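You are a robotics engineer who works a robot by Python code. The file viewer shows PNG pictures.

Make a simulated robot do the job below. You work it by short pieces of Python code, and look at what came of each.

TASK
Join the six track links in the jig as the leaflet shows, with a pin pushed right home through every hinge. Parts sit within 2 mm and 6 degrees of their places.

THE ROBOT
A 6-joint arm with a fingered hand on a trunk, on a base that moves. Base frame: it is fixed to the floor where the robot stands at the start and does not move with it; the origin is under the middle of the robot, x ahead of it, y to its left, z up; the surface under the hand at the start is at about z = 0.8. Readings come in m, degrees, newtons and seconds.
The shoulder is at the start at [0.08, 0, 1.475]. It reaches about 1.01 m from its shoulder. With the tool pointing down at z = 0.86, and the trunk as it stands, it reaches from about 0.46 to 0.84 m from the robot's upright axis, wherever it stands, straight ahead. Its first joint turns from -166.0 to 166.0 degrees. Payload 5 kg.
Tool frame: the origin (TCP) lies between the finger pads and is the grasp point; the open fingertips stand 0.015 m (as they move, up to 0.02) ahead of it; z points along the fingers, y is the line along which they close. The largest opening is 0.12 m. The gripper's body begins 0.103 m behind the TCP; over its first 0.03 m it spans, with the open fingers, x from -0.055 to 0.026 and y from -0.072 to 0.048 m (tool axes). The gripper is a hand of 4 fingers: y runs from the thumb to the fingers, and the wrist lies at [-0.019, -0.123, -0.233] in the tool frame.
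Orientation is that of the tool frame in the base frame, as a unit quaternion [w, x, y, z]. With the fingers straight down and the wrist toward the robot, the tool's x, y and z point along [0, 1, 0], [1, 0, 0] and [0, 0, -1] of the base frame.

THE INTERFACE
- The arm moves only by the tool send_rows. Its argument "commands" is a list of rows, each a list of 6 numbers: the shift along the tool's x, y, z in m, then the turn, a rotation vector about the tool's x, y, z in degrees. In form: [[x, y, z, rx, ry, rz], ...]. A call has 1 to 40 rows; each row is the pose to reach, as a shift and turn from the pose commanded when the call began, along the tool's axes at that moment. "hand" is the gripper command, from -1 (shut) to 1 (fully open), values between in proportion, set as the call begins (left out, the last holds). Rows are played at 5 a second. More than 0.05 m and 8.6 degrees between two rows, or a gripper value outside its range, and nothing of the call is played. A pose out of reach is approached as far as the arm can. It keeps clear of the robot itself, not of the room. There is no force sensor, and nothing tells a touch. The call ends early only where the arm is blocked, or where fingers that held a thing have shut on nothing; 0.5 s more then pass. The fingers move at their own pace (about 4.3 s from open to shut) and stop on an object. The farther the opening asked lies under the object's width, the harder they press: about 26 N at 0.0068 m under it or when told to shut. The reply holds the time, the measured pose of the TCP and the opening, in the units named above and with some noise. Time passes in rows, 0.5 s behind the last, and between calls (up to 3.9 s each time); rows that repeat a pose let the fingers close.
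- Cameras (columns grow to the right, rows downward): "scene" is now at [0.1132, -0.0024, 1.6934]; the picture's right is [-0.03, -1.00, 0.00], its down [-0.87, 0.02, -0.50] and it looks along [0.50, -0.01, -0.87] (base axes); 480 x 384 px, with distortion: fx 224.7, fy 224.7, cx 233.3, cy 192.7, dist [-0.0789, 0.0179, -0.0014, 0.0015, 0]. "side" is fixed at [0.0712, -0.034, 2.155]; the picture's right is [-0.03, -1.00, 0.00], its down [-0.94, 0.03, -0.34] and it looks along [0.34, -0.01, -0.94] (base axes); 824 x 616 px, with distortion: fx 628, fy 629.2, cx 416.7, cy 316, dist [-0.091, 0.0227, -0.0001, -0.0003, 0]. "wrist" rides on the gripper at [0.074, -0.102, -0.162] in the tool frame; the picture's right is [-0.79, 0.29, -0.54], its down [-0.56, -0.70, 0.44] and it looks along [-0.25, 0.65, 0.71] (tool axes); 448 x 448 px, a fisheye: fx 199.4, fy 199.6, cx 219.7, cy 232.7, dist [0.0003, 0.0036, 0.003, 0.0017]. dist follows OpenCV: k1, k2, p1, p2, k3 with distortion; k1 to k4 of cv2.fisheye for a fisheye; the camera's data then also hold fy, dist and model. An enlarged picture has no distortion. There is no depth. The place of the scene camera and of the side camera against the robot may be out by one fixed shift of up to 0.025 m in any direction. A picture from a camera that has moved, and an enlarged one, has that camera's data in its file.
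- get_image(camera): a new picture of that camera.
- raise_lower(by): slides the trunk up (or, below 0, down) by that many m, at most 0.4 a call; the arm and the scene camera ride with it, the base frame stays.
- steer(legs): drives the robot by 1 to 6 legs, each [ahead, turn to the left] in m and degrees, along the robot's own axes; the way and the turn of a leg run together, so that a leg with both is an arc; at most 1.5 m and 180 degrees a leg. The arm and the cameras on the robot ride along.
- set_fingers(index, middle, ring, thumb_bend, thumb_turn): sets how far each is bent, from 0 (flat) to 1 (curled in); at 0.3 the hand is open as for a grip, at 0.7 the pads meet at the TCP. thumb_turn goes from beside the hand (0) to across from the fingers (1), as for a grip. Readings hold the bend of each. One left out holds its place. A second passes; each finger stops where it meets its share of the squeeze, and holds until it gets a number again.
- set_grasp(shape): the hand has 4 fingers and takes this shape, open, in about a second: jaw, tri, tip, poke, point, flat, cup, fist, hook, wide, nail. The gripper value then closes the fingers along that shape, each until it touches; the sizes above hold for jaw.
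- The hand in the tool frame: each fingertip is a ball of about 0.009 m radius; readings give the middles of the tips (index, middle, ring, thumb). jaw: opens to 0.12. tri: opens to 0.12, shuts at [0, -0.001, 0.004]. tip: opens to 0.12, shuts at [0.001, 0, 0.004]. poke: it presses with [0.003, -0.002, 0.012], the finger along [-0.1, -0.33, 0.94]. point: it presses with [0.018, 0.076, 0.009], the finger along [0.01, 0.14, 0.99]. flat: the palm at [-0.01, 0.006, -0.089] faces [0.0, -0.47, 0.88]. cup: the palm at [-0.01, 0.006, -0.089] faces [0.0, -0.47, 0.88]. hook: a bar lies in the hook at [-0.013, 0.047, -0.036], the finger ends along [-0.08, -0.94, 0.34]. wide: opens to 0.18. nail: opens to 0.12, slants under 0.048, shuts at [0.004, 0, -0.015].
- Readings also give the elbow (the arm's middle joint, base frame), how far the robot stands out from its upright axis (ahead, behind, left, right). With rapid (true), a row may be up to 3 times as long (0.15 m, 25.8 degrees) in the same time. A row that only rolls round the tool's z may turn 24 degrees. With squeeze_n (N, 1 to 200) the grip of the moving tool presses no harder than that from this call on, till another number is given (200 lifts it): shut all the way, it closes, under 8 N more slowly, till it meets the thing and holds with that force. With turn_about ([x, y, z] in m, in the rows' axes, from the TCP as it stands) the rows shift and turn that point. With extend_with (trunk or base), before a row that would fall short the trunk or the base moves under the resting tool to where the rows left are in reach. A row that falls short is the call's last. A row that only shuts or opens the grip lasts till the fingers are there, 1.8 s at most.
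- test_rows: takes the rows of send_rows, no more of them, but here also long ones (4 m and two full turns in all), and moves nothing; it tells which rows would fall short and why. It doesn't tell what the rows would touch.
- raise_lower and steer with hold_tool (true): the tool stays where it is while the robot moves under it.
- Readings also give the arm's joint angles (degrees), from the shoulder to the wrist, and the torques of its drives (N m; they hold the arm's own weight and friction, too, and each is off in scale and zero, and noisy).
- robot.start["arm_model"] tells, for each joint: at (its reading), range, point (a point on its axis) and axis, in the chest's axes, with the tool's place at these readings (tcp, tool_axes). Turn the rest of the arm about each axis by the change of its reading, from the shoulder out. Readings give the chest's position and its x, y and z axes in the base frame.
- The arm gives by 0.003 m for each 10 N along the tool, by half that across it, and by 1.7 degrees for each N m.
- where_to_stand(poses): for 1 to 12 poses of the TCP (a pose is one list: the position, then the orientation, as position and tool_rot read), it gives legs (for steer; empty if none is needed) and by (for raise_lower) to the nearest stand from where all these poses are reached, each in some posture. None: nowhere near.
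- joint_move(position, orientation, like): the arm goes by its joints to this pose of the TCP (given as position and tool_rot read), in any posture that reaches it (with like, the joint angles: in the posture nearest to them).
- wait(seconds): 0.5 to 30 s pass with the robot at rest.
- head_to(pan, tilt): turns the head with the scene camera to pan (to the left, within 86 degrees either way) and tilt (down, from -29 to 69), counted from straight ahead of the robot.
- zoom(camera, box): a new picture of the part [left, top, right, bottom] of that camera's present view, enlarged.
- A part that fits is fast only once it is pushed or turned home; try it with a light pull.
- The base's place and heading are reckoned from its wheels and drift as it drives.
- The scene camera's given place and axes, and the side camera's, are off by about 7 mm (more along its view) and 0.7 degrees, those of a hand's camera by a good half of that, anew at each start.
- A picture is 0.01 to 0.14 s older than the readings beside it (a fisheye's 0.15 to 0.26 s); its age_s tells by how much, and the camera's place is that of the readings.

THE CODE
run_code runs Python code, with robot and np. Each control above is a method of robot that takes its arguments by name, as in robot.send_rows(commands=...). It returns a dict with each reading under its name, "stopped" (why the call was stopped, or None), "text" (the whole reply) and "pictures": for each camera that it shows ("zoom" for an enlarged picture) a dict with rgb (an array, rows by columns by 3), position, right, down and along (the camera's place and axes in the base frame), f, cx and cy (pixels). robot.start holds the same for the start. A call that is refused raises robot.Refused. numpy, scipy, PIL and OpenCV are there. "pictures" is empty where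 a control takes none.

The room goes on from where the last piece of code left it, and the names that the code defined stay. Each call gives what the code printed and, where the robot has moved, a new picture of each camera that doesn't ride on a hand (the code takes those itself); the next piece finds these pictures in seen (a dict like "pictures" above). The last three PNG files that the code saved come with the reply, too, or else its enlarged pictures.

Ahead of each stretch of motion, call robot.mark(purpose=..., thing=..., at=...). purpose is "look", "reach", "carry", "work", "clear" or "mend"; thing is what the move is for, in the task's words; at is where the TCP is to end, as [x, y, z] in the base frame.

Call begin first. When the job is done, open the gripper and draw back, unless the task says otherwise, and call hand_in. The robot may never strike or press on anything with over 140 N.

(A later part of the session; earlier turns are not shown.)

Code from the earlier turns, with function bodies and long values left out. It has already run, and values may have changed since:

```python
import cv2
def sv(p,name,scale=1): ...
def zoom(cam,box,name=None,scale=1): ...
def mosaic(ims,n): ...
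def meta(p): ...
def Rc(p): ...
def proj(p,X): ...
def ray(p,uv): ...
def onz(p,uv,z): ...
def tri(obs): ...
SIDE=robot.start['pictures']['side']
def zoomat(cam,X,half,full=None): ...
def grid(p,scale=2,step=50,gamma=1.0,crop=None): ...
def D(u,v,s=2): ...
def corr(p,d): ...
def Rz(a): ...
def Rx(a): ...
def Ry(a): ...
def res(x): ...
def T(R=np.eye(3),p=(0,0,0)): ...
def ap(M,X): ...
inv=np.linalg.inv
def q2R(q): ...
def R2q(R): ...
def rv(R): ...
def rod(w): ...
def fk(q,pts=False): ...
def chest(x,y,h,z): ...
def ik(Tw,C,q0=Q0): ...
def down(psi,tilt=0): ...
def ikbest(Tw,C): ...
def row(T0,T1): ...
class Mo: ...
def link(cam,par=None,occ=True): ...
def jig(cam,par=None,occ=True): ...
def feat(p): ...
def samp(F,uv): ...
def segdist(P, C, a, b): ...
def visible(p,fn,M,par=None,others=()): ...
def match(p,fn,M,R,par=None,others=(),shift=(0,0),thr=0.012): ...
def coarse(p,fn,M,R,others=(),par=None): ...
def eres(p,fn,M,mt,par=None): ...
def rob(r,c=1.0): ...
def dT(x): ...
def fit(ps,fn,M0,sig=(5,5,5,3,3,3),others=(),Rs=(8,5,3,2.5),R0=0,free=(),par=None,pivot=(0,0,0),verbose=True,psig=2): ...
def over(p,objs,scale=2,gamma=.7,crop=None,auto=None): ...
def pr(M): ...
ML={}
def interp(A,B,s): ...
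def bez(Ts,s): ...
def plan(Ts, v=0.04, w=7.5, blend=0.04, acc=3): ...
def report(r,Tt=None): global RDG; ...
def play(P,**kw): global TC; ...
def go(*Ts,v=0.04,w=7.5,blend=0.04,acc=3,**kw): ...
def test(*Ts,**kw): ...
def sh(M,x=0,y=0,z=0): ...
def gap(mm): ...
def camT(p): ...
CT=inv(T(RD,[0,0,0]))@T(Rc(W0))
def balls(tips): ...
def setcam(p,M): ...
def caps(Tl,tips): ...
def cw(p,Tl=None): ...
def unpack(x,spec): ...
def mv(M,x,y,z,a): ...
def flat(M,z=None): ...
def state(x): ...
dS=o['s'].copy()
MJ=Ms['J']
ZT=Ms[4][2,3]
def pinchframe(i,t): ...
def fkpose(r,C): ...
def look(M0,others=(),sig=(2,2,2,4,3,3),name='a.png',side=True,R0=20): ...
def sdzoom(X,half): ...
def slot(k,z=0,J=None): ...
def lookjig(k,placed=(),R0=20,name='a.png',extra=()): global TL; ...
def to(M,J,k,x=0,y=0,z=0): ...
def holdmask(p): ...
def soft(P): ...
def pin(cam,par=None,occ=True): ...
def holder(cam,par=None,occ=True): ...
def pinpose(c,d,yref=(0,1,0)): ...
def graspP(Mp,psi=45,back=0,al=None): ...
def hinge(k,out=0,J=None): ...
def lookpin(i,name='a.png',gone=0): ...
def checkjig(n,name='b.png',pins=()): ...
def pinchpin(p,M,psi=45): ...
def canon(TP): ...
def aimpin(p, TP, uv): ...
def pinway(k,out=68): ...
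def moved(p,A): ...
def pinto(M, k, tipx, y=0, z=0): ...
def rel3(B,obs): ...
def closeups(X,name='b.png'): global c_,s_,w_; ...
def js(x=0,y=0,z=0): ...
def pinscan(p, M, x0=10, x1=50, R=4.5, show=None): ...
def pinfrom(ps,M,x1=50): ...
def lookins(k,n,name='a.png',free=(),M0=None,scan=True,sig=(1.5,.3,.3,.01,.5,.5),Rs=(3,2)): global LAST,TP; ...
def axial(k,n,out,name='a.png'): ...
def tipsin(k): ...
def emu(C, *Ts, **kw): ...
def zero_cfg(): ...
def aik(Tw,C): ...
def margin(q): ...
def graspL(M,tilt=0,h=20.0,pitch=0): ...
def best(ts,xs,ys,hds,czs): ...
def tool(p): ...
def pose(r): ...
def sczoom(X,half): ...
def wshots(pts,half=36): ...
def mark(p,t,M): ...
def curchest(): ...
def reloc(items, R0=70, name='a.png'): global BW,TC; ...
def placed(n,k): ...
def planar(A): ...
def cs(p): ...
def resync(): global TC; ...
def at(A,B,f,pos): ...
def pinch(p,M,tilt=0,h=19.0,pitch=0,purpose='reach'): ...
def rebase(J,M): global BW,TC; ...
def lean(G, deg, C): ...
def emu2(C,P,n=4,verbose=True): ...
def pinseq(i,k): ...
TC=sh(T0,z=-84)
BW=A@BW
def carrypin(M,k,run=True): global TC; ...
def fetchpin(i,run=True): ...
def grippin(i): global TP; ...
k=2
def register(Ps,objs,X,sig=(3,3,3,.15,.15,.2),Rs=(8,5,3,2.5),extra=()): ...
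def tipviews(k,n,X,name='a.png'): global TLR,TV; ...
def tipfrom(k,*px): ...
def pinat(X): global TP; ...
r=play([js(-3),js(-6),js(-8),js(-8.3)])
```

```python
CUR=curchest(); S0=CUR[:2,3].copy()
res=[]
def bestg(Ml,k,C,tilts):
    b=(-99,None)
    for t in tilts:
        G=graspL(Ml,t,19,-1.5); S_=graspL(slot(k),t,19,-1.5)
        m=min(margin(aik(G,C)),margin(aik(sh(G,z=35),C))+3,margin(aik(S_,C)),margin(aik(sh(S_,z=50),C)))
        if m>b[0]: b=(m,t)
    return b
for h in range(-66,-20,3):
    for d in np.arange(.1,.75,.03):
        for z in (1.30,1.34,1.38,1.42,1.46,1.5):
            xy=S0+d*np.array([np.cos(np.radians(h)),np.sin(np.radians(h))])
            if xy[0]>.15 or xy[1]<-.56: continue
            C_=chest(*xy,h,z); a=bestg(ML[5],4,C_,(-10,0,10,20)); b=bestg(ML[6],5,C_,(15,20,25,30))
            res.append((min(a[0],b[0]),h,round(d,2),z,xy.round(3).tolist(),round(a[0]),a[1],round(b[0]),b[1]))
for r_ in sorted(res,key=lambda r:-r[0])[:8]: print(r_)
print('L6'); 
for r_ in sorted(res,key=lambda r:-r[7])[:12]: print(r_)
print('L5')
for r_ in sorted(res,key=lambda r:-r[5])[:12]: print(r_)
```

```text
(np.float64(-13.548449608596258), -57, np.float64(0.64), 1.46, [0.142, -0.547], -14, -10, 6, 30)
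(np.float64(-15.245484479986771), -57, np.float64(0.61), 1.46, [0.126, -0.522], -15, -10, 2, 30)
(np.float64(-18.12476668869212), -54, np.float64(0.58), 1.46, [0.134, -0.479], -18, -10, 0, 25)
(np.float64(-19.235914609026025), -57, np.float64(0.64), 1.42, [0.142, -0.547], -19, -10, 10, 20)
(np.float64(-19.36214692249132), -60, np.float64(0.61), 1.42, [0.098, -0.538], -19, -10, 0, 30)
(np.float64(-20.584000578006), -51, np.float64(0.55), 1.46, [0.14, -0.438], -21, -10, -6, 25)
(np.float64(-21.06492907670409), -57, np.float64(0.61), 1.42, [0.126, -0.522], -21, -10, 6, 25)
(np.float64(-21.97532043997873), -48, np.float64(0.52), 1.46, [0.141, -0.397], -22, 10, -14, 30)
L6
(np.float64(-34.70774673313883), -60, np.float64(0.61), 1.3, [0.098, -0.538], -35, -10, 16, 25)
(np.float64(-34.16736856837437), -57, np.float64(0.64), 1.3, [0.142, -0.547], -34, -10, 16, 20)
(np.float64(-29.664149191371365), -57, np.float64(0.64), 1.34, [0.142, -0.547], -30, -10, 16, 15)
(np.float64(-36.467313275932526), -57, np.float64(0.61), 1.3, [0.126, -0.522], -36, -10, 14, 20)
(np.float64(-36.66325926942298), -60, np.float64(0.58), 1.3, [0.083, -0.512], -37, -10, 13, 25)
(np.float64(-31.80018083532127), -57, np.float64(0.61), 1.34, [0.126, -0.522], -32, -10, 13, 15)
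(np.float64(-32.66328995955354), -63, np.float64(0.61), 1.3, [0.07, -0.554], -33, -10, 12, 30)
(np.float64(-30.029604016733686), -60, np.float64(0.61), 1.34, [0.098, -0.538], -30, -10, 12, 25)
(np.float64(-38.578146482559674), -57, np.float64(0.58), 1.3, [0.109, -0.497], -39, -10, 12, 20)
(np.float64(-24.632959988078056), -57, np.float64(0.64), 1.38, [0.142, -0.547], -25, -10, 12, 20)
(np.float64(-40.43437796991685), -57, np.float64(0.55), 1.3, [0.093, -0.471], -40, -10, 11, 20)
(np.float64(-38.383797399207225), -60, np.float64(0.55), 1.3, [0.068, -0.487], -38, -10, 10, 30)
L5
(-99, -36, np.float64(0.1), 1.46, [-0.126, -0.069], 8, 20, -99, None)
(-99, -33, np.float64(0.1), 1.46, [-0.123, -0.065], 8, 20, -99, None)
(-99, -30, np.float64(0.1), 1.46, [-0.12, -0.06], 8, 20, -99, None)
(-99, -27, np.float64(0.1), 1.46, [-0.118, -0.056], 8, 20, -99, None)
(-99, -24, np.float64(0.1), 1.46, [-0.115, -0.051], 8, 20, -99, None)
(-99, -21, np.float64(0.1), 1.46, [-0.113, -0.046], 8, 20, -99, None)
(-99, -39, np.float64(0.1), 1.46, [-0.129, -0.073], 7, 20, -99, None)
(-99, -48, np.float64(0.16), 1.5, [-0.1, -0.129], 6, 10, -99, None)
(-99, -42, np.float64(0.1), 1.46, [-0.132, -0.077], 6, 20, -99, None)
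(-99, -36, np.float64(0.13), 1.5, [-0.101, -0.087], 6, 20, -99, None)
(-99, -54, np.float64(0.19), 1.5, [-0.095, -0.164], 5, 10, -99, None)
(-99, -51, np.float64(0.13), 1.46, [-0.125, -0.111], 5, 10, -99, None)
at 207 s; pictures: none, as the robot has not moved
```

```python
def mg(P,C): return round(min(margin(aik(p,C)) for p in P))
FL=T(Rz(180))
for h in (-57,-60):
  for d in (0,.05,.1,.15,.2,.3,.45,.6):
    for z in (1.36,1.42,1.46,1.5):
        xy=S0+d*np.array([np.cos(np.radians(h)),np.sin(np.radians(h))]); C_=chest(*xy,h,z)
        a=[(mg([graspL(ML[5],t,19,-2)],C_),mg([sh(graspL(ML[5],t,19,-2),z=35)],C_)) for t in (0,10,20)]
        s4=[mg([graspL(slot(5),t),sh(graspL(slot(5),t),z=50)],C_) for t in (0,20)]
        f=(mg([graspL(ML[5]@FL,0)],C_),mg([graspL(slot(4)@FL,0)],C_))
        ps=[mg(pinseq(i,i),C_) for i in (3,4)]
        print(h,d,z,'L5',a,'slot',s4,'flip',f,'pins',ps,'L6',mg([graspL(ML[6],20)],C_))
```

```text
-57 0 1.36 L5 [(-99, -99), (-99, -99), (-99, -99)] slot [25, 27] flip (25, -99) pins [5, 4] L6 -99
-57 0 1.42 L5 [(-99, -99), (-99, -99), (-99, -99)] slot [23, 26] flip (20, -99) pins [3, 3] L6 -99
-57 0 1.46 L5 [(-99, -99), (-99, -99), (-99, -99)] slot [23, 24] flip (16, -99) pins [3, 3] L6 -99
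-57 0 1.5 L5 [(-99, -99), (-99, -99), (-99, -99)] slot [23, 20] flip (9, -99) pins [4, -99] L6 -99
-57 0.05 1.36 L5 [(-99, -99), (-99, 1), (4, 1)] slot [21, 22] flip (26, -99) pins [3, 2] L6 -99
-57 0.05 1.42 L5 [(-99, -99), (-99, -99), (-99, -99)] slot [19, 20] flip (25, -99) pins [1, 0] L6 -99
-57 0.05 1.46 L5 [(-99, -99), (-99, -99), (-99, -99)] slot [18, 20] flip (23, -99) pins [1, 0] L6 -99
-57 0.05 1.5 L5 [(-99, -99), (-99, -99), (-99, -99)] slot [18, 20] flip (18, -99) pins [1, 1] L6 -99
-57 0.1 1.36 L5 [(-2, -9), (-3, -9), (-2, -7)] slot [17, 17] flip (19, -99) pins [1, 0] L6 -99
-57 0.1 1.42 L5 [(-99, 1), (-1, 2), (5, 2)] slot [15, 15] flip (18, -99) pins [-1, -2] L6 -99
-57 0.1 1.46 L5 [(-99, -99), (-99, -99), (-99, 4)] slot [14, 15] flip (18, -99) pins [-2, -2] L6 -99
-57 0.1 1.5 L5 [(-99, -99), (-99, -99), (-99, -99)] slot [15, 15] flip (19, -99) pins [-1, -2] L6 -99
-57 0.15 1.36 L5 [(-12, -17), (-11, -16), (-8, -13)] slot [14, 13] flip (13, -99) pins [-1, -2] L6 -99
-57 0.15 1.42 L5 [(0, -7), (0, -6), (1, -5)] slot [12, 11] flip (11, -99) pins [-3, -4] L6 -99
-57 0.15 1.46 L5 [(-99, 2), (5, 1), (1, 2)] slot [11, 11] flip (11, -99) pins [-3, -4] L6 -99
-57 0.15 1.5 L5 [(-99, -99), (-99, 4), (-99, 0)] slot [11, 11] flip (12, -99) pins [-3, -4] L6 -99
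-57 0.2 1.36 L5 [(-18, -23), (-16, -21), (-14, -18)] slot [12, 9] flip (7, -5) pins [-2, -3] L6 -99
-57 0.2 1.42 L5 [(-8, -14), (-6, -12), (-4, -10)] slot [9, 7] flip (5, -99) pins [-4, -5] L6 -99
-57 0.2 1.46 L5 [(1, -7), (1, -6), (1, -4)] slot [9, 7] flip (5, -99) pins [-5, -5] L6 -99
-57 0.2 1.5 L5 [(1, 2), (4, 2), (-4, 0)] slot [8, 7] flip (5, -99) pins [-5, -5] L6 -99
-57 0.3 1.36 L5 [(-26, -31), (-24, -29), (-22, -27)] slot [9, 4] flip (-5, -12) pins [-4, -4] L6 -99
-57 0.3 1.42 L5 [(-17, -22), (-15, -20), (-13, -18)] slot [7, 2] flip (-6, 2) pins [-5, -6] L6 -99
-57 0.3 1.46 L5 [(-10, -16), (-8, -14), (-6, -12)] slot [6, 2] flip (-7, -99) pins [-6, -7] L6 -99
-57 0.3 1.5 L5 [(-2, -9), (-2, -7), (-7, -6)] slot [6, 2] flip (-6, -99) pins [-6, -7] L6 -99
-57 0.45 1.36 L5 [(-32, -38), (-31, -37), (-30, -36)] slot [11, 3] flip (-19, -9) pins [-14, -14] L6 -99
-57 0.45 1.42 L5 [(-22, -28), (-22, -27), (-21, -27)] slot [9, 1] flip (-20, 2) pins [-8, -8] L6 -99
-57 0.45 1.46 L5 [(-16, -22), (-15, -21), (-14, -20)] slot [8, 0] flip (-20, -99) pins [-7, -4] L6 -99
-57 0.45 1.5 L5 [(-9, -15), (-8, -14), (-7, -13)] slot [8, 0] flip (-19, -99) pins [-4, -8] L6 -99
-57 0.6 1.36 L5 [(-29, -34), (-31, -36), (-31, -37)] slot [12, 10] flip (-21, 2) pins [-13, -16] L6 12
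-57 0.6 1.42 L5 [(-20, -26), (-21, -27), (-22, -27)] slot [18, 8] flip (-22, -99) pins [-99, -8] L6 -99
-57 0.6 1.46 L5 [(-14, -19), (-15, -20), (-15, -21)] slot [17, 7] flip (-22, -99) pins [-99, -99] L6 -99
-57 0.6 1.5 L5 [(-7, -13), (-8, -14), (-8, -14)] slot [17, 7] flip (-21, -99) pins [-99, -99] L6 -99
-60 0 1.36 L5 [(-99, -99), (-99, -99), (-99, -99)] slot [25, 27] flip (25, -99) pins [5, 5] L6 -99
-60 0 1.42 L5 [(-99, -99), (-99, -99), (-99, -99)] slot [24, 26] flip (20, -99) pins [4, 3] L6 -99
-60 0 1.46 L5 [(-99, -99), (-99, -99), (-99, -99)] slot [24, 24] flip (15, -99) pins [4, 3] L6 -99
-60 0 1.5 L5 [(-99, -99), (-99, -99), (-99, -99)] slot [24, 19] flip (9, -99) pins [4, -99] L6 -99
-60 0.05 1.36 L5 [(-99, -99), (-99, 3), (2, 2)] slot [21, 22] flip (26, -99) pins [3, 3] L6 -99
-60 0.05 1.42 L5 [(-99, -99), (-99, -99), (-99, -99)] slot [20, 21] flip (25, -99) pins [2, 1] L6 -99
-60 0.05 1.46 L5 [(-99, -99), (-99, -99), (-99, -99)] slot [19, 21] flip (23, -99) pins [2, 1] L6 -99
-60 0.05 1.5 L5 [(-99, -99), (-99, -99), (-99, -99)] slot [19, 21] flip (18, -99) pins [2, 2] L6 -99
-60 0.1 1.36 L5 [(0, -8), (-2, -8), (-1, -7)] slot [18, 18] flip (20, -99) pins [2, 1] L6 -99
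-60 0.1 1.42 L5 [(-99, -99), (-99, 4), (1, 4)] slot [16, 16] flip (19, -99) pins [0, 0] L6 -99
-60 0.1 1.46 L5 [(-99, -99), (-99, -99), (-99, -1)] slot [16, 16] flip (19, -99) pins [0, -1] L6 -99
-60 0.1 1.5 L5 [(-99, -99), (-99, -99), (-99, -99)] slot [16, 16] flip (20, -99) pins [0, 0] L6 -99
-60 0.15 1.36 L5 [(-10, -16), (-9, -15), (-8, -13)] slot [16, 14] flip (14, -99) pins [1, 0] L6 -99
-60 0.15 1.42 L5 [(3, -6), (2, -5), (3, -4)] slot [13, 13] flip (12, -99) pins [-1, -2] L6 -99
-60 0.15 1.46 L5 [(-99, 4), (0, 3), (-1, 4)] slot [13, 12] flip (12, -99) pins [-2, -2] L6 -99
-60 0.15 1.5 L5 [(-99, -99), (-99, -99), (-99, -2)] slot [13, 12] flip (13, -99) pins [-1, -2] L6 -99
-60 0.2 1.36 L5 [(-17, -22), (-15, -20), (-13, -18)] slot [14, 11] flip (8, -99) pins [0, -1] L6 -99
-60 0.2 1.42 L5 [(-6, -12), (-5, -11), (-3, -9)] slot [11, 9] flip (6, -99) pins [-2, -3] L6 -99
-60 0.2 1.46 L5 [(3, -5), (3, -4), (-1, -2)] slot [11, 9] flip (6, -99) pins [-3, -3] L6 -99
-60 0.2 1.5 L5 [(-99, 5), (1, 4), (-7, -2)] slot [11, 9] flip (6, -99) pins [-3, -3] L6 -99
-60 0.3 1.36 L5 [(-25, -30), (-23, -28), (-21, -26)] slot [12, 7] flip (-3, -6) pins [-2, -1] L6 -99
-60 0.3 1.42 L5 [(-15, -21), (-14, -19), (-12, -17)] slot [9, 5] flip (-4, -99) pins [-3, -3] L6 -99
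-60 0.3 1.46 L5 [(-8, -14), (-7, -13), (-8, -11)] slot [9, 4] flip (-5, -99) pins [-3, -4] L6 -99
-60 0.3 1.5 L5 [(0, -7), (-3, -6), (-5, -8)] slot [9, 4] flip (-4, -99) pins [-4, -4] L6 -99
-60 0.45 1.36 L5 [(-30, -36), (-30, -35), (-29, -34)] slot [15, 7] flip (-15, -3) pins [-11, -11] L6 -99
-60 0.45 1.42 L5 [(-21, -26), (-20, -26), (-19, -25)] slot [13, 5] flip (-16, -99) pins [-5, -6] L6 -99
-60 0.45 1.46 L5 [(-14, -20), (-13, -19), (-12, -18)] slot [12, 4] flip (-16, -99) pins [-7, -4] L6 -99
-60 0.45 1.5 L5 [(-7, -13), (-6, -12), (-5, -11)] slot [12, 4] flip (-16, -99) pins [-99, -7] L6 -99
-60 0.6 1.36 L5 [(-28, -33), (-29, -34), (-29, -35)] slot [15, 14] flip (-15, -99) pins [-99, -12] L6 1
-60 0.6 1.42 L5 [(-18, -24), (-19, -25), (-19, -25)] slot [22, 12] flip (-17, -99) pins [-99, -99] L6 -99
-60 0.6 1.46 L5 [(-12, -18), (-12, -18), (-12, -18)] slot [22, 12] flip (-17, -99) pins [-99, -99] L6 -99
-60 0.6 1.5 L5 [(-5, -11), (-5, -11), (-4, -11)] slot [22, 12] flip (-16, -99) pins [-99, -99] L6 -99
at 207 s; pictures: none, as the robot has not moved
```

```python
print({k_:v for k_,v in RDG.items() if k_ not in ('pictures','text')})
for h in (-53,-55,-57):
  uu=np.array([np.cos(np.radians(h)),np.sin(np.radians(h))])
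  for z in (1.33,1.35,1.37,1.39,1.41):
    o=[]
    for t in (10,15,20,25):
        b=max((margin(aik(graspL(ML[5],t,19,-2.5),chest(*(S0+d*uu),h,z))),d) for d in np.arange(-.04,.16,.005)); o.append((t,round(b[0],1),round(b[1],3)))
    d1=o[2][2]; C1=chest(*(S0+d1*uu),h,z)
    print(h,z,[tuple(map(float,a)) for a in o],'pins',[mg(pinseq(i,i),C1) for i in (3,4)],'L6',[mg([graspL(ML[6],20,19,-1.5)],chest(*(S0+d*uu),h,z)) for d in (.52,.55,.58,.61)])
```

```text
{'stopped': None, 'time_s': 206.5, 'position': [0.4378, -0.0344, 0.8418], 'tool_rot': [0.002, 0.942, -0.025, 0.336], 'finger_gap': 0.005, 'shape': 'tip', 'bend': [0.7, 0.98, 0.99, 0.72, 1.0], 'fingertips': [[0.003, 0.0066, 0.0037], [-0.011, -0.0038, -0.0648], [-0.0329, -0.0069, -0.0728], [-0.0013, -0.006, 0.001]], 'joint angles': [51.1, 9.7, 0.0, 77.6, -47.4, -63.2, 124.4], 'joint torques': [-1.37, 18.65, 0.93, 10.4, -1.32, 1.32, 0.03], 'elbow': [-0.0555, 0.0676, 1.0669], "joints allow a turn about the tool's z of": [80.0, -70.0], 'trunk travel left (down, up)': [-0.74, 0.1], 'robot x, y, heading': [-0.2054, -0.0075, 55.5], 'stands out': [0.425, 0.296, 0.338, 0.569], 'chest position': [-0.2064, -0.0076, 1.4605], 'chest axes': [[0.5616, 0.8274, 0.0003], [-0.8274, 0.5616, -0.0001], [-0.0003, -0.0002, 1.0]], 'head pan, tilt': [-1.5, 60.1]}
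-53 1.33 [(10.0, 3.1, 0.04), (15.0, 4.6, 0.03), (20.0, 5.7, 0.025), (25.0, 6.2, 0.02)] pins [4, 3] L6 [10, 16, 20, 23]
-53 1.35 [(10.0, 4.4, 0.05), (15.0, 5.1, 0.045), (20.0, 6.2, 0.04), (25.0, 7.0, 0.035)] pins [2, 2] L6 [7, 13, 18, 22]
-53 1.37 [(10.0, 4.8, 0.065), (15.0, 5.5, 0.06), (20.0, 6.7, 0.055), (25.0, 7.4, 0.05)] pins [1, 0] L6 [3, 11, 16, 20]
-53 1.39 [(10.0, 5.5, 0.08), (15.0, 6.3, 0.075), (20.0, 7.6, 0.07), (25.0, 7.1, 0.075)] pins [0, -1] L6 [-99, 8, 14, 18]
-53 1.41 [(10.0, 6.5, 0.095), (15.0, 7.3, 0.09), (20.0, 7.6, 0.09), (25.0, 5.6, 0.105)] pins [-2, -3] L6 [-99, 3, 11, 16]
-55 1.33 [(10.0, 3.3, 0.04), (15.0, 4.4, 0.035), (20.0, 5.3, 0.03), (25.0, 6.6, 0.025)] pins [4, 4] L6 [5, 12, 17, 20]
-55 1.35 [(10.0, 4.0, 0.055), (15.0, 4.7, 0.045), (20.0, 5.7, 0.04), (25.0, 7.1, 0.04)] pins [3, 2] L6 [0, 10, 15, 19]
-55 1.37 [(10.0, 4.4, 0.07), (15.0, 5.5, 0.06), (20.0, 6.3, 0.06), (25.0, 7.5, 0.055)] pins [1, 0] L6 [-99, 6, 12, 17]
-55 1.39 [(10.0, 5.2, 0.085), (15.0, 6.0, 0.08), (20.0, 7.3, 0.075), (25.0, 6.4, 0.08)] pins [0, -1] L6 [-99, 1, 10, 14]
-55 1.41 [(10.0, 6.4, 0.1), (15.0, 7.2, 0.095), (20.0, 7.5, 0.095), (25.0, 4.8, 0.11)] pins [-2, -2] L6 [-99, -99, 6, 12]
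-57 1.33 [(10.0, 3.6, 0.045), (15.0, 4.0, 0.035), (20.0, 5.2, 0.03), (25.0, 6.0, 0.03)] pins [5, 4] L6 [-99, 7, 13, 17]
-57 1.35 [(10.0, 3.6, 0.06), (15.0, 5.0, 0.05), (20.0, 5.9, 0.045), (25.0, 6.6, 0.045)] pins [3, 2] L6 [-99, 3, 11, 15]
-57 1.37 [(10.0, 4.2, 0.07), (15.0, 5.6, 0.065), (20.0, 6.3, 0.06), (25.0, 7.1, 0.06)] pins [2, 1] L6 [-99, -99, 7, 13]
-57 1.39 [(10.0, 5.1, 0.09), (15.0, 5.9, 0.085), (20.0, 7.1, 0.08), (25.0, 5.7, 0.09)] pins [0, 0] L6 [-99, -99, 3, 10]
-57 1.41 [(10.0, 6.0, 0.105), (15.0, 6.8, 0.1), (20.0, 7.0, 0.1), (25.0, 3.9, 0.125)] pins [-1, -1] L6 [-99, -99, -99, 6]
at 207 s; pictures: none, as the robot has not moved
```

```python
C=CUR=curchest()
G6=graspL(ML[6],20,19,-1.5)
Hh_=T(G6[:3,:3],[.40,-.31,.96])
P0=[js(-5),js(-14,0,1)]; B=js(-24,0,4); m2=sh(B,-6,-25,60)
P=plan([P0[-1],B,m2,Hh_],blend=.06,acc=2)
print([round(margin(aik(p,C))) for p in P],[aik(Hh_,chest(*S0,h,1.46)).round() for h in (54,0,-54)])
t=robot.test_rows(commands=[row(TC,p) for p in P0+P])['text'].split('\n')[0]; print(t); assert t.startswith('every')
mark('clear','pin',P0[-1]); play(P0)
mark('reach','track link',G6); play(P,hand=gap(22),squeeze_n=12)
s,JS,N=checkjig(4,'b.png',[0,1,2]); LN=[MJ@inv(JS)@m for m in N]
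```

```text
[9, 8, 10, 12, 15, 19, 22, 27, 29] [array([ 78.,  26.,   0.,  81., -35., -85.,  88.]), array([ 18.,  18.,   0.,  93., -36., -91.,  89.]), array([-44.,  21.,   0.,  90., -39., -95.,  96.])]
every row is in reach
t 207.4 pos [ 0.4262 -0.0337  0.8428] gap 0.0041 q [51.0, 7.7, 0.0, 80.4, -47.2, -63.6, 123.9]
  err mm [1.2 1.4 0.7] deg [ 0.13 -0.19 -0.18] chest z 1.4605
t 210.3 pos [ 0.4098 -0.2891  0.9601] gap 0.0197 q [77.6, 25.7, 0.0, 81.4, -34.5, -84.3, 87.6]
  err mm [0.9 0.  0.1] deg [-0.13 -0.24  0.22] chest z 1.4605
link 1 p [0.12 0.33 0.  ] rpy [ 0.01  0.06 -0.19]
link 2 p [ 0.1   0.24 -0.  ] rpy [ 0.07  0.08 -0.15]
link 3 p [ 0.09  0.26 -0.  ] rpy [-0.07  0.09 -0.07]
link 4 p [ 0.07  0.18 -0.  ] rpy [-0.11  0.08 -0.06]
at 210 s; pictures: scene, side, b.png
```

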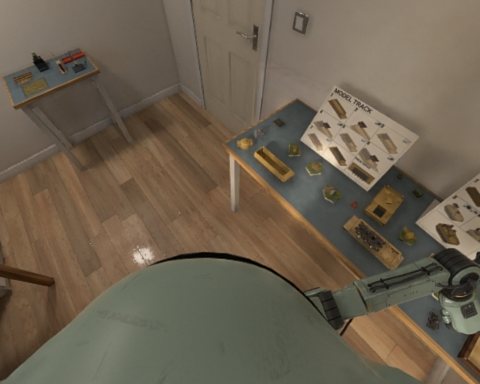

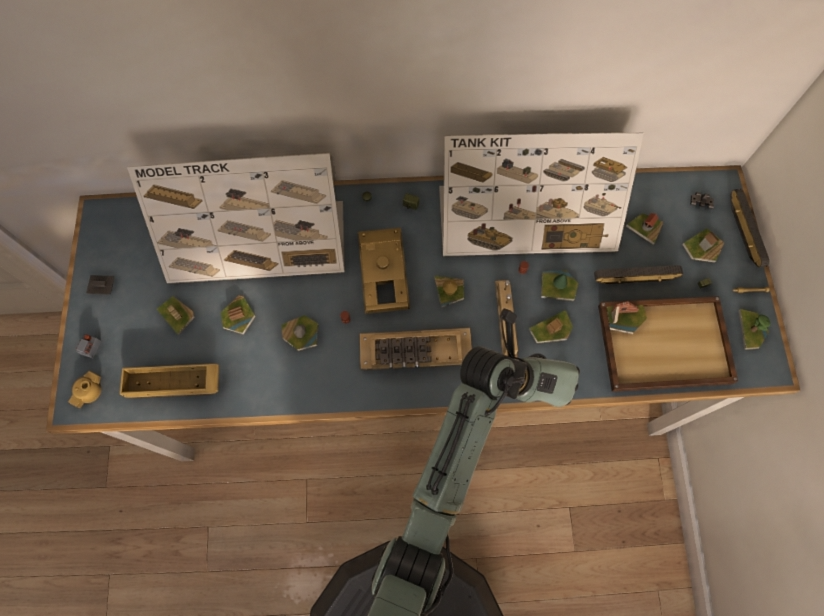

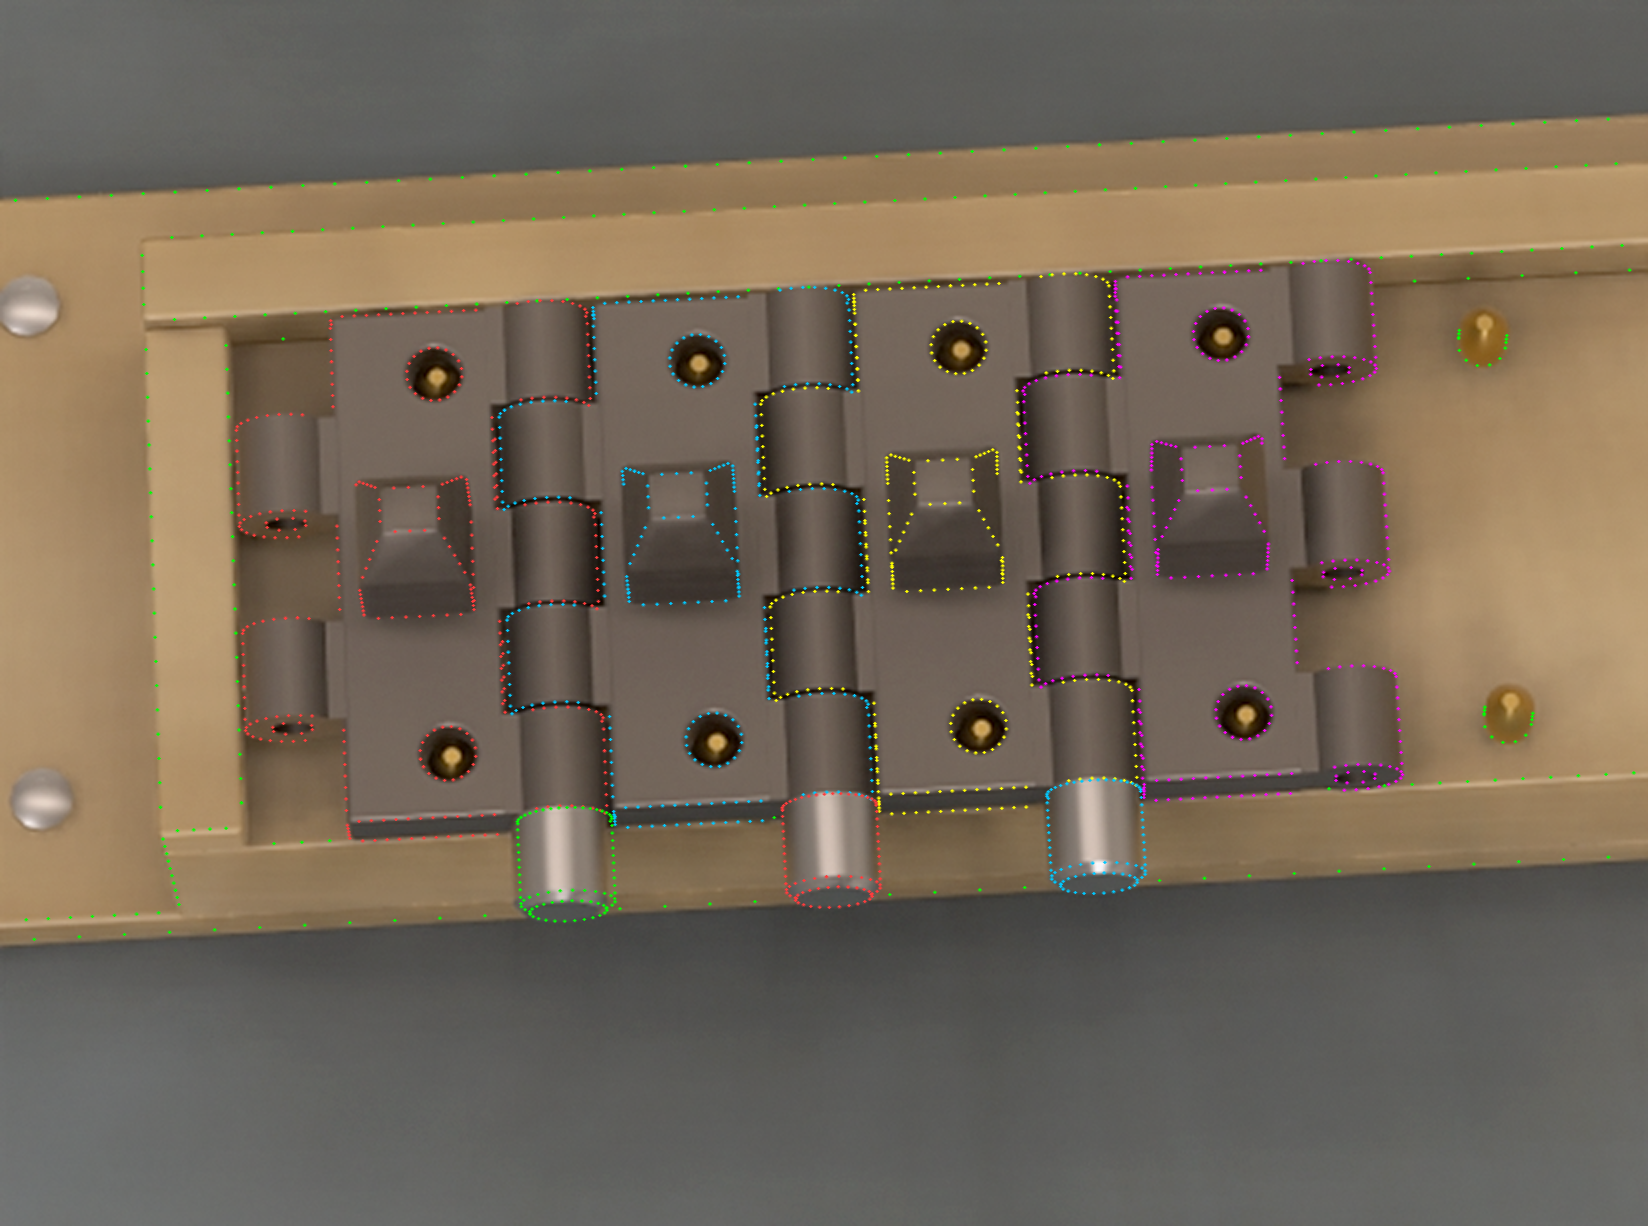

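```python
r=robot.steer(legs=[[0,-108.1]],hold_tool=True); report(r); print(r['stopped']); resync()
V,F=wshots([ML[5][:3,3]],30); q=cw(V[0])
c1=sczoom(MJ[:3,3],40); c2=sczoom(ML[6][:3,3],12)
sv(mosaic([over(q,[(link,ML[5])],1.4),over(c1,[(jig,MJ)],1.4),over(c2,[(link,ML[6])],1.4)],3),'b.png')
```

```text
t 225.8 pos [ 0.3948 -0.321   0.9602] gap 0.0197 q [-44.0, 20.6, 0.0, 89.5, -39.1, -94.6, 95.9]
None
p [ 384.96 -341.43  960.2 ] rpy [-179.64  -20.03  -20.95] 
 p [ 385.45 -340.12  957.26] rpy [-179.63  -19.96  -20.97] 
 p [ 385.58 -340.72  960.65] rpy [-179.6   -20.09  -20.9 ]
chest p [-205.81  -10.61 1460.5 ] rpy [  0.     0.   -56.94]
at 226 s; pictures: scene, side
```

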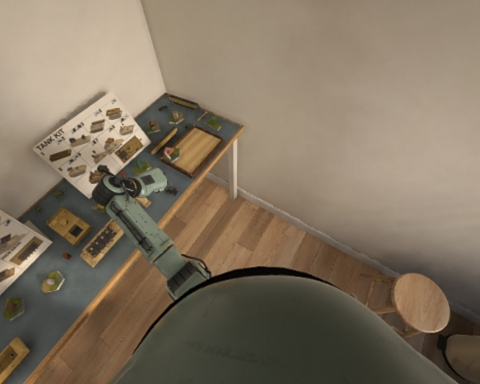

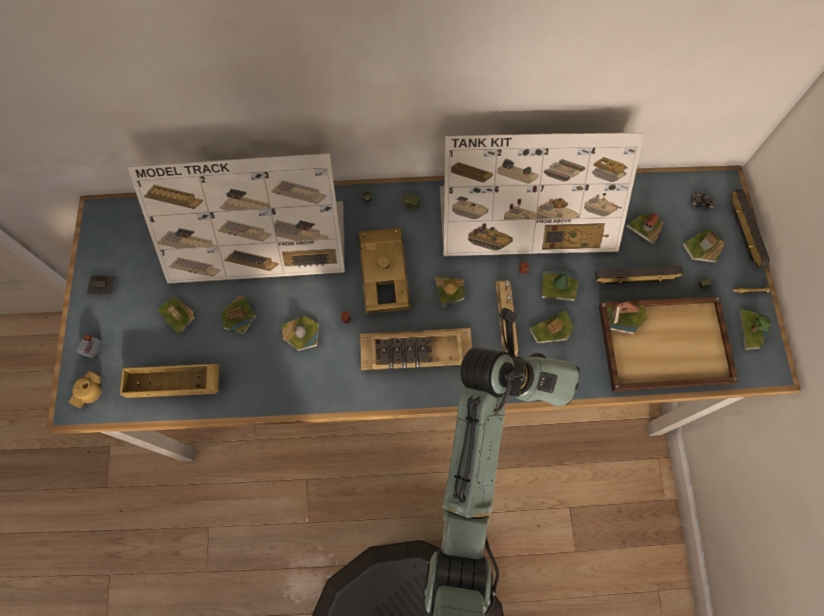

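```python
c_=T(p=curchest()[:3,3]); BW=c_@T(Rz(2.95))@inv(c_)@BW; resync()
V,F=wshots([ML[5][:3,3]],30); q=cw(V[0])
A=reloc([(q,link,ML[5],[])],R0=80); BW=A@BW; resync()
c1=sczoom(MJ[:3,3],40); c2=sczoom(ML[6][:3,3],12); c3=sdzoom(ML[6][:3,3],16)
sv(mosaic([over(c1,[(jig,MJ)],1.3),over(c2,[(link,ML[6])],1.3),over(c3,[(link,ML[6])],.8)],3),'b.png')
```

```text
p [ 401.2  -310.58  960.2 ] rpy [-179.64  -20.03  -18.  ] 
 p [ 401.62 -309.26  957.26] rpy [-179.63  -19.96  -18.02] 
 p [ 401.78 -309.84  960.65] rpy [-179.6   -20.09  -17.95]
chest p [-205.81  -10.61 1460.5 ] rpy [  0.     0.   -53.99]
link n [397] med [0.35] d [-3.73 -0.52 -0.96  0.01 -0.01  0.44] sd [0.13 0.28 0.62 0.18 0.18 0.16]
drift mm,mm,deg [-0.52  3.08 -0.46] rms mm 0.18
p [ 398.24 -312.4   960.2 ] rpy [-179.64  -20.03  -18.46] 
 p [ 398.67 -311.07  957.26] rpy [-179.63  -19.96  -18.48] 
 p [ 398.82 -311.66  960.65] rpy [-179.6   -20.09  -18.42]
chest p [-206.34   -7.54 1460.5 ] rpy [  0.     0.   -54.45]
at 226 s; pictures: a.png, b.png
```

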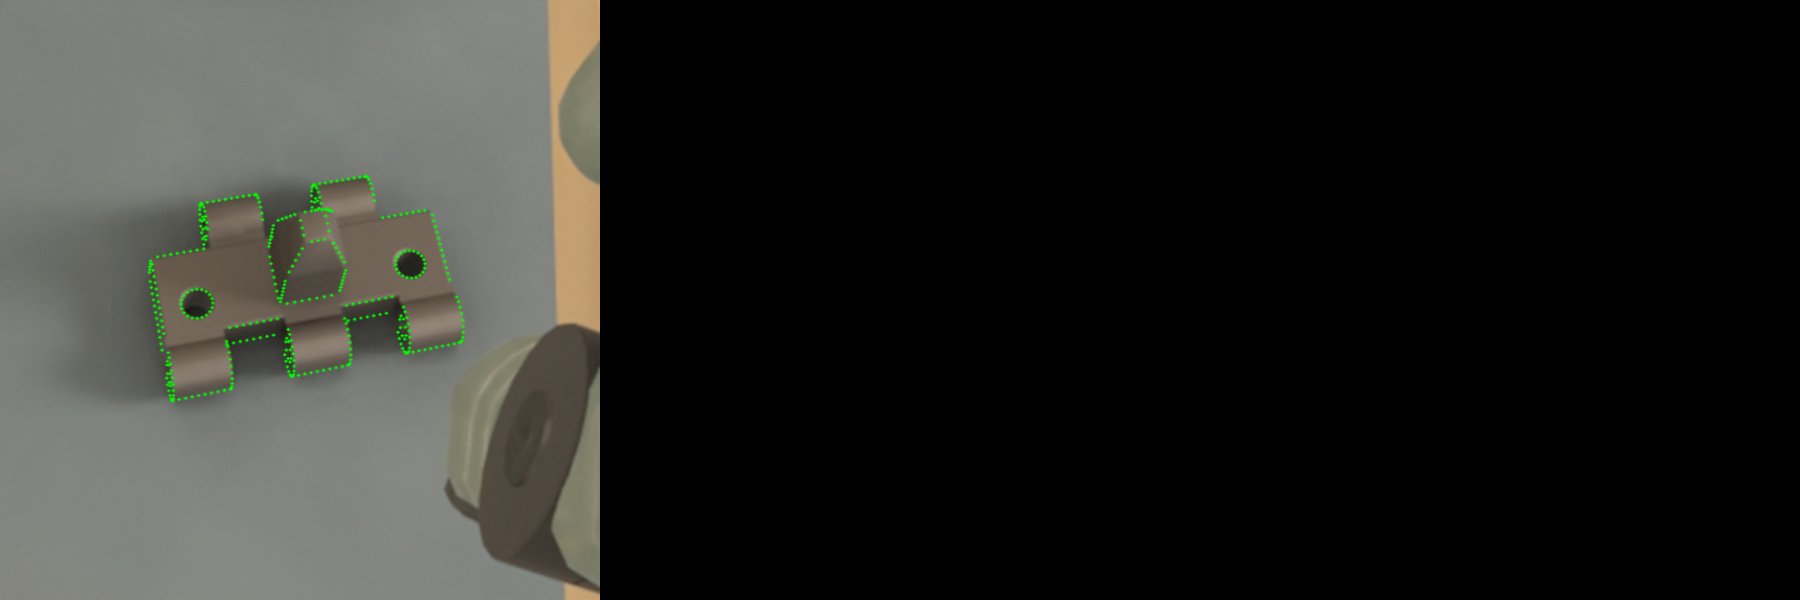

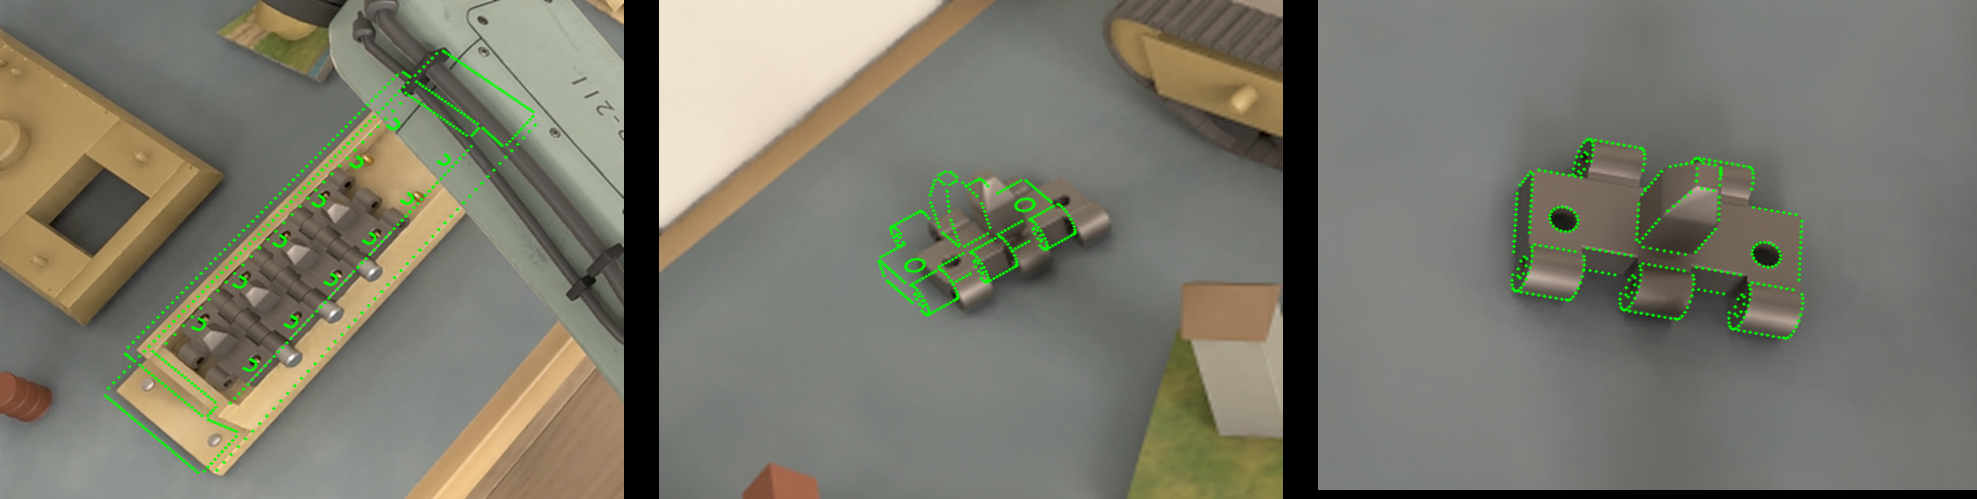

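```python
C0=curchest()
mark('reach','track link',G6)
r=robot.steer(legs=[[.56,0]]); report(r); print(r['stopped']); resync()
Cx=C0@T(p=[.56,0,0]); BW=planar(Cx@inv(curchest()))@BW; resync()
V,F=wshots([ML[6][:3,3]],40); q=cw(V[0])
A=reloc([(q,link,ML[6],[])],R0=100); print(pr(A))
sv(cv2.resize(F['rgb'],(896,896)),'b.png')
```

```text
t 229.4 pos [ 0.7187 -0.7795  0.9593] gap 0.0197 q [-44.0, 20.5, 0.0, 89.5, -39.1, -94.6, 95.8]
None
p [ 728.3  -766.48  959.3 ] rpy [-179.59  -20.01  -18.11] 
 p [ 727.02 -767.77  958.27] rpy [-179.77  -20.    -18.08] 
 p [ 727.59 -765.62  959.87] rpy [-179.64  -19.93  -18.01]
chest p [ 121.68 -465.05 1460.8 ] rpy [  0.     0.   -54.13]
p [ 724.22 -767.93  959.3 ] rpy [-179.59  -20.01  -18.42] 
 p [ 722.93 -769.22  958.27] rpy [-179.77  -20.    -18.4 ] 
 p [ 723.52 -767.07  959.87] rpy [-179.64  -19.93  -18.32]
chest p [ 119.26 -463.15 1460.8 ] rpy [  0.     0.   -54.45]
link n [370] med [0.38] d [ 7.61 -3.36 -0.09 -0.01 -0.03 -0.44] sd [0.21 0.29 0.77 0.19 0.19 0.25]
drift mm,mm,deg [2.52 0.83 0.45] rms mm 0.25
p [-1.1  -0.12  0.  ] rpy [0.   0.   0.45]
at 229 s; pictures: scene, side, a.png, b.png
```

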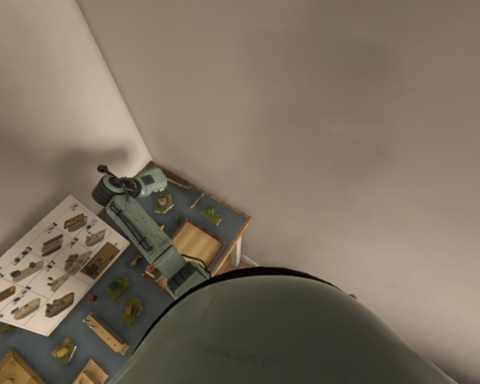

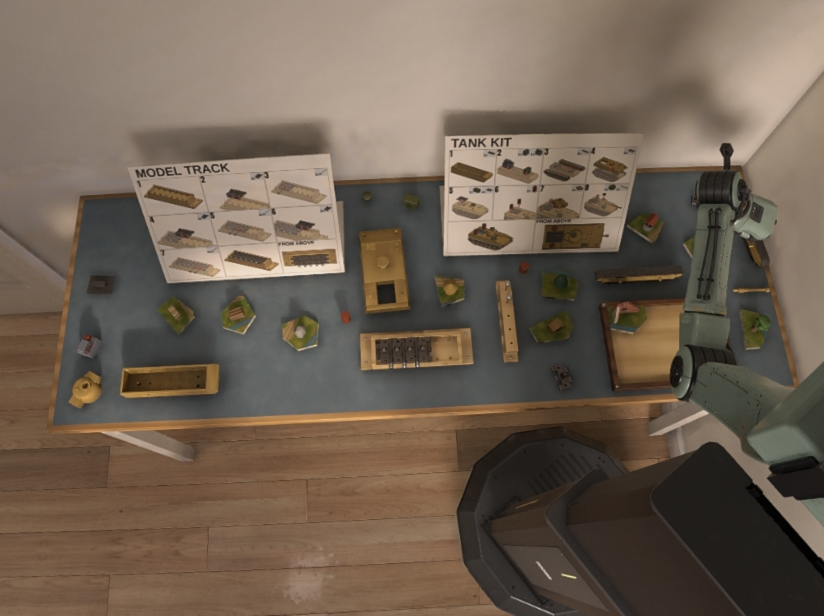

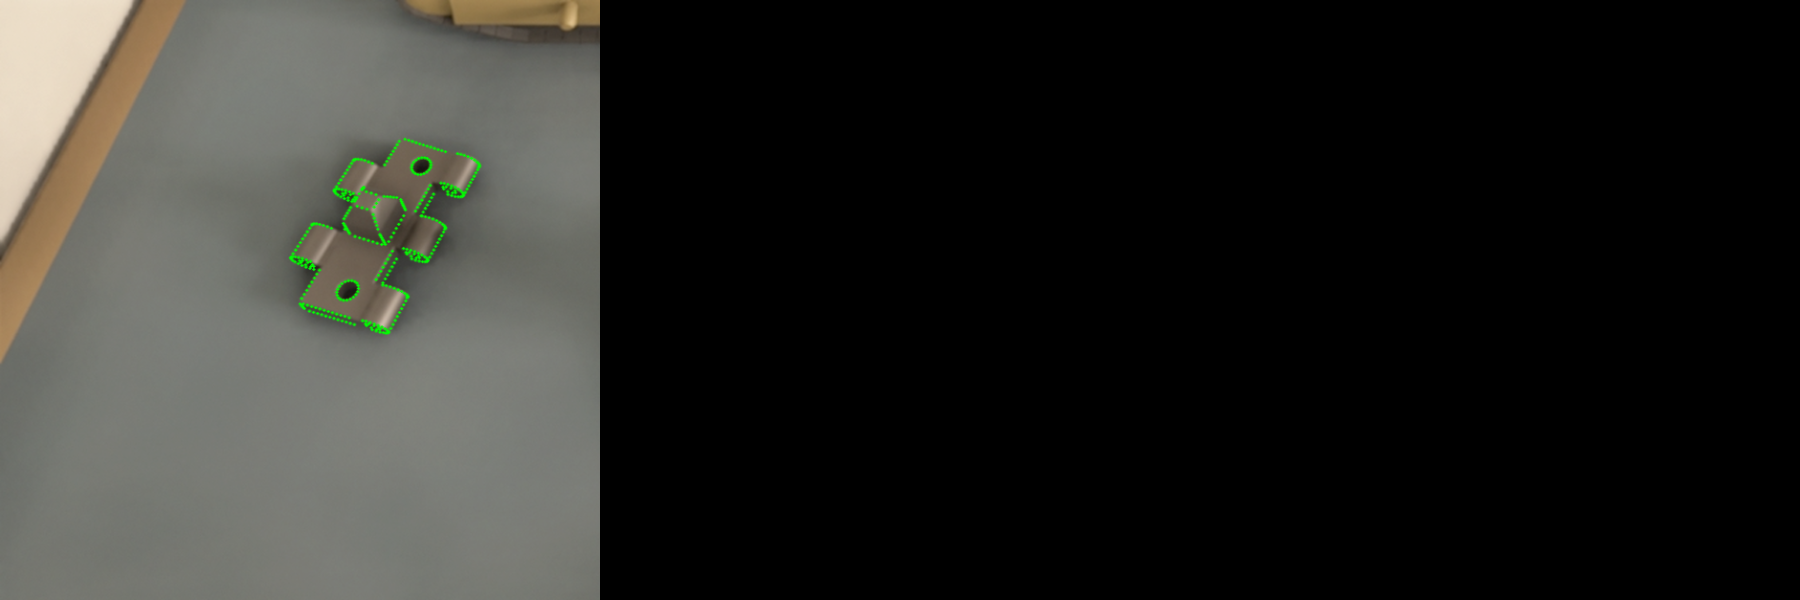

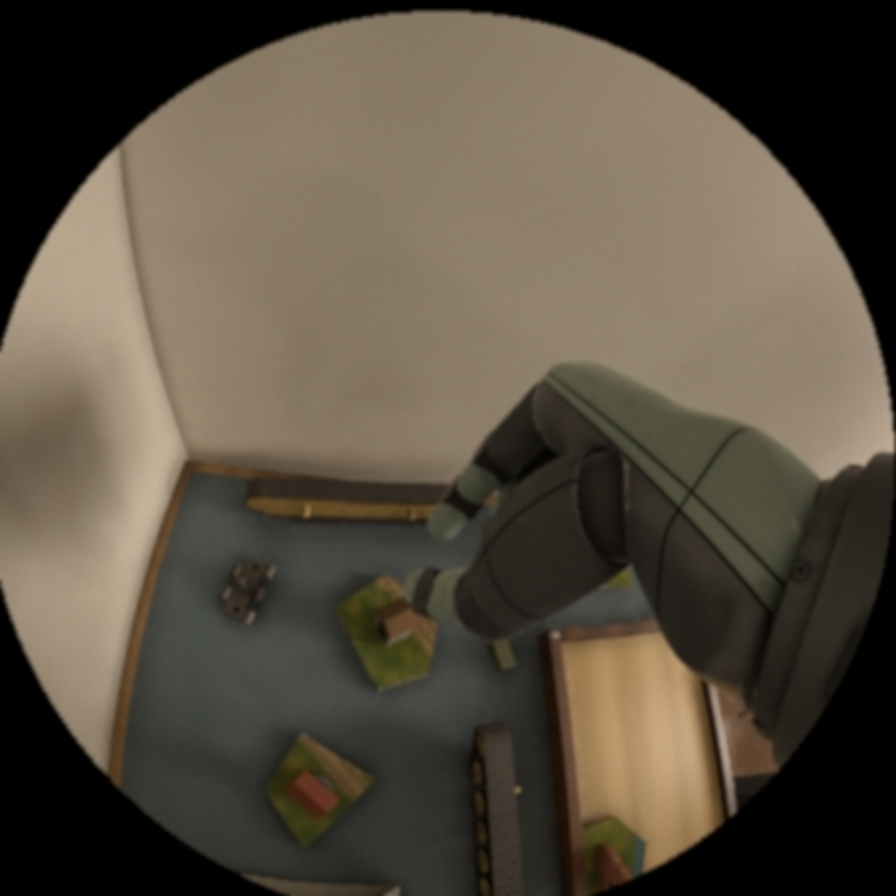

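```python
BW=A@BW; resync(); C=CUR=curchest()
Fw=cw(robot.get_image(camera='wrist')['pictures']['wrist']); Fs=cs(robot.get_image(camera='scene')['pictures']['scene']); Fd=corr(SIDE,dS)
print('wall',[onz(Fw,np.array(u_)/2,ZT).round(3) for u_ in ((186,462),(143,575),(115,690),(107,775),(300,470),(400,478))])
X,e=tri([(Fs,(70,194)),(Fd,(643,133))]); print('leaflet top',X,e)
ims=[];Z=[]
for z_ in (sczoom(X,14),sdzoom(X,25)):
    Z.append(z_); im=cv2.resize(z_['rgb'],None,fx=800/z_['rgb'].shape[1],fy=800/z_['rgb'].shape[1]); u_=proj(z_,X)*800/z_['rgb'].shape[1]; cv2.circle(im,tuple(u_.astype(int).tolist()),4,(255,0,0),-1); ims.append(im)
sv(mosaic(ims,2),'a.png')
print('leaflet foot',onz(Fs,(131,243),ZT),onz(Fd,(619,252),ZT))
for t in (20,25,30):
    G=graspL(ML[6],t,19,-1.5); C1=sh(C,z=-90)
    print(t,'wrist',ap(G,[-.0194,-.1229,-.2329]).round(3),'cam',ap(G,CT[:3,3]).round(3),aik(G,C1).round(),round(margin(aik(G,C1))),'slot',round(margin(aik(graspL(slot(4),t),C1))),aik(graspL(slot(4),t),C1).round())
```

```text
p [ 729.1  -762.35  959.3 ] rpy [-179.59  -20.01  -17.98] 
 p [ 727.82 -763.65  958.27] rpy [-179.77  -20.    -17.95] 
 p [ 728.39 -761.5   959.87] rpy [-179.64  -19.93  -17.88]
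chest p [ 121.78 -462.32 1460.8 ] rpy [  0.   0. -54.]
wall [array([ 0.965, -0.907,  0.799]), array([ 0.965, -0.776,  0.799]), array([ 0.964, -0.668,  0.799]), array([ 0.959, -0.595,  0.799]), array([ 0.837, -0.919,  0.799]), array([ 0.731, -0.926,  0.799])]
leaflet top [ 0.8799 -0.5437  1.0582] [0.0006 0.0006]
leaflet foot [ 0.7222 -0.5456  0.7992] [ 0.7259 -0.5481  0.7992]
20 wrist [ 0.805 -0.636  1.036] cam [ 0.905 -0.69   1.001] [-44.  44.   0.  41. -40. -75. 112.] 11 slot 6 [-116.    3.    0.  111.  -26.  -80.   68.]
25 wrist [ 0.787 -0.631  1.027] cam [ 0.889 -0.686  1.002] [-44.  40.   0.  48. -41. -74. 114.] 14 slot 3 [-114.    0.    0.  112.  -24.  -75.   70.]
30 wrist [ 0.77  -0.627  1.017] cam [ 0.874 -0.683  1.001] [-45.  36.   0.  53. -42. -71. 117.] 16 slot 1 [-113.   -2.    0.  113.  -22.  -70.   72.]
at 229 s; pictures: a.png
```

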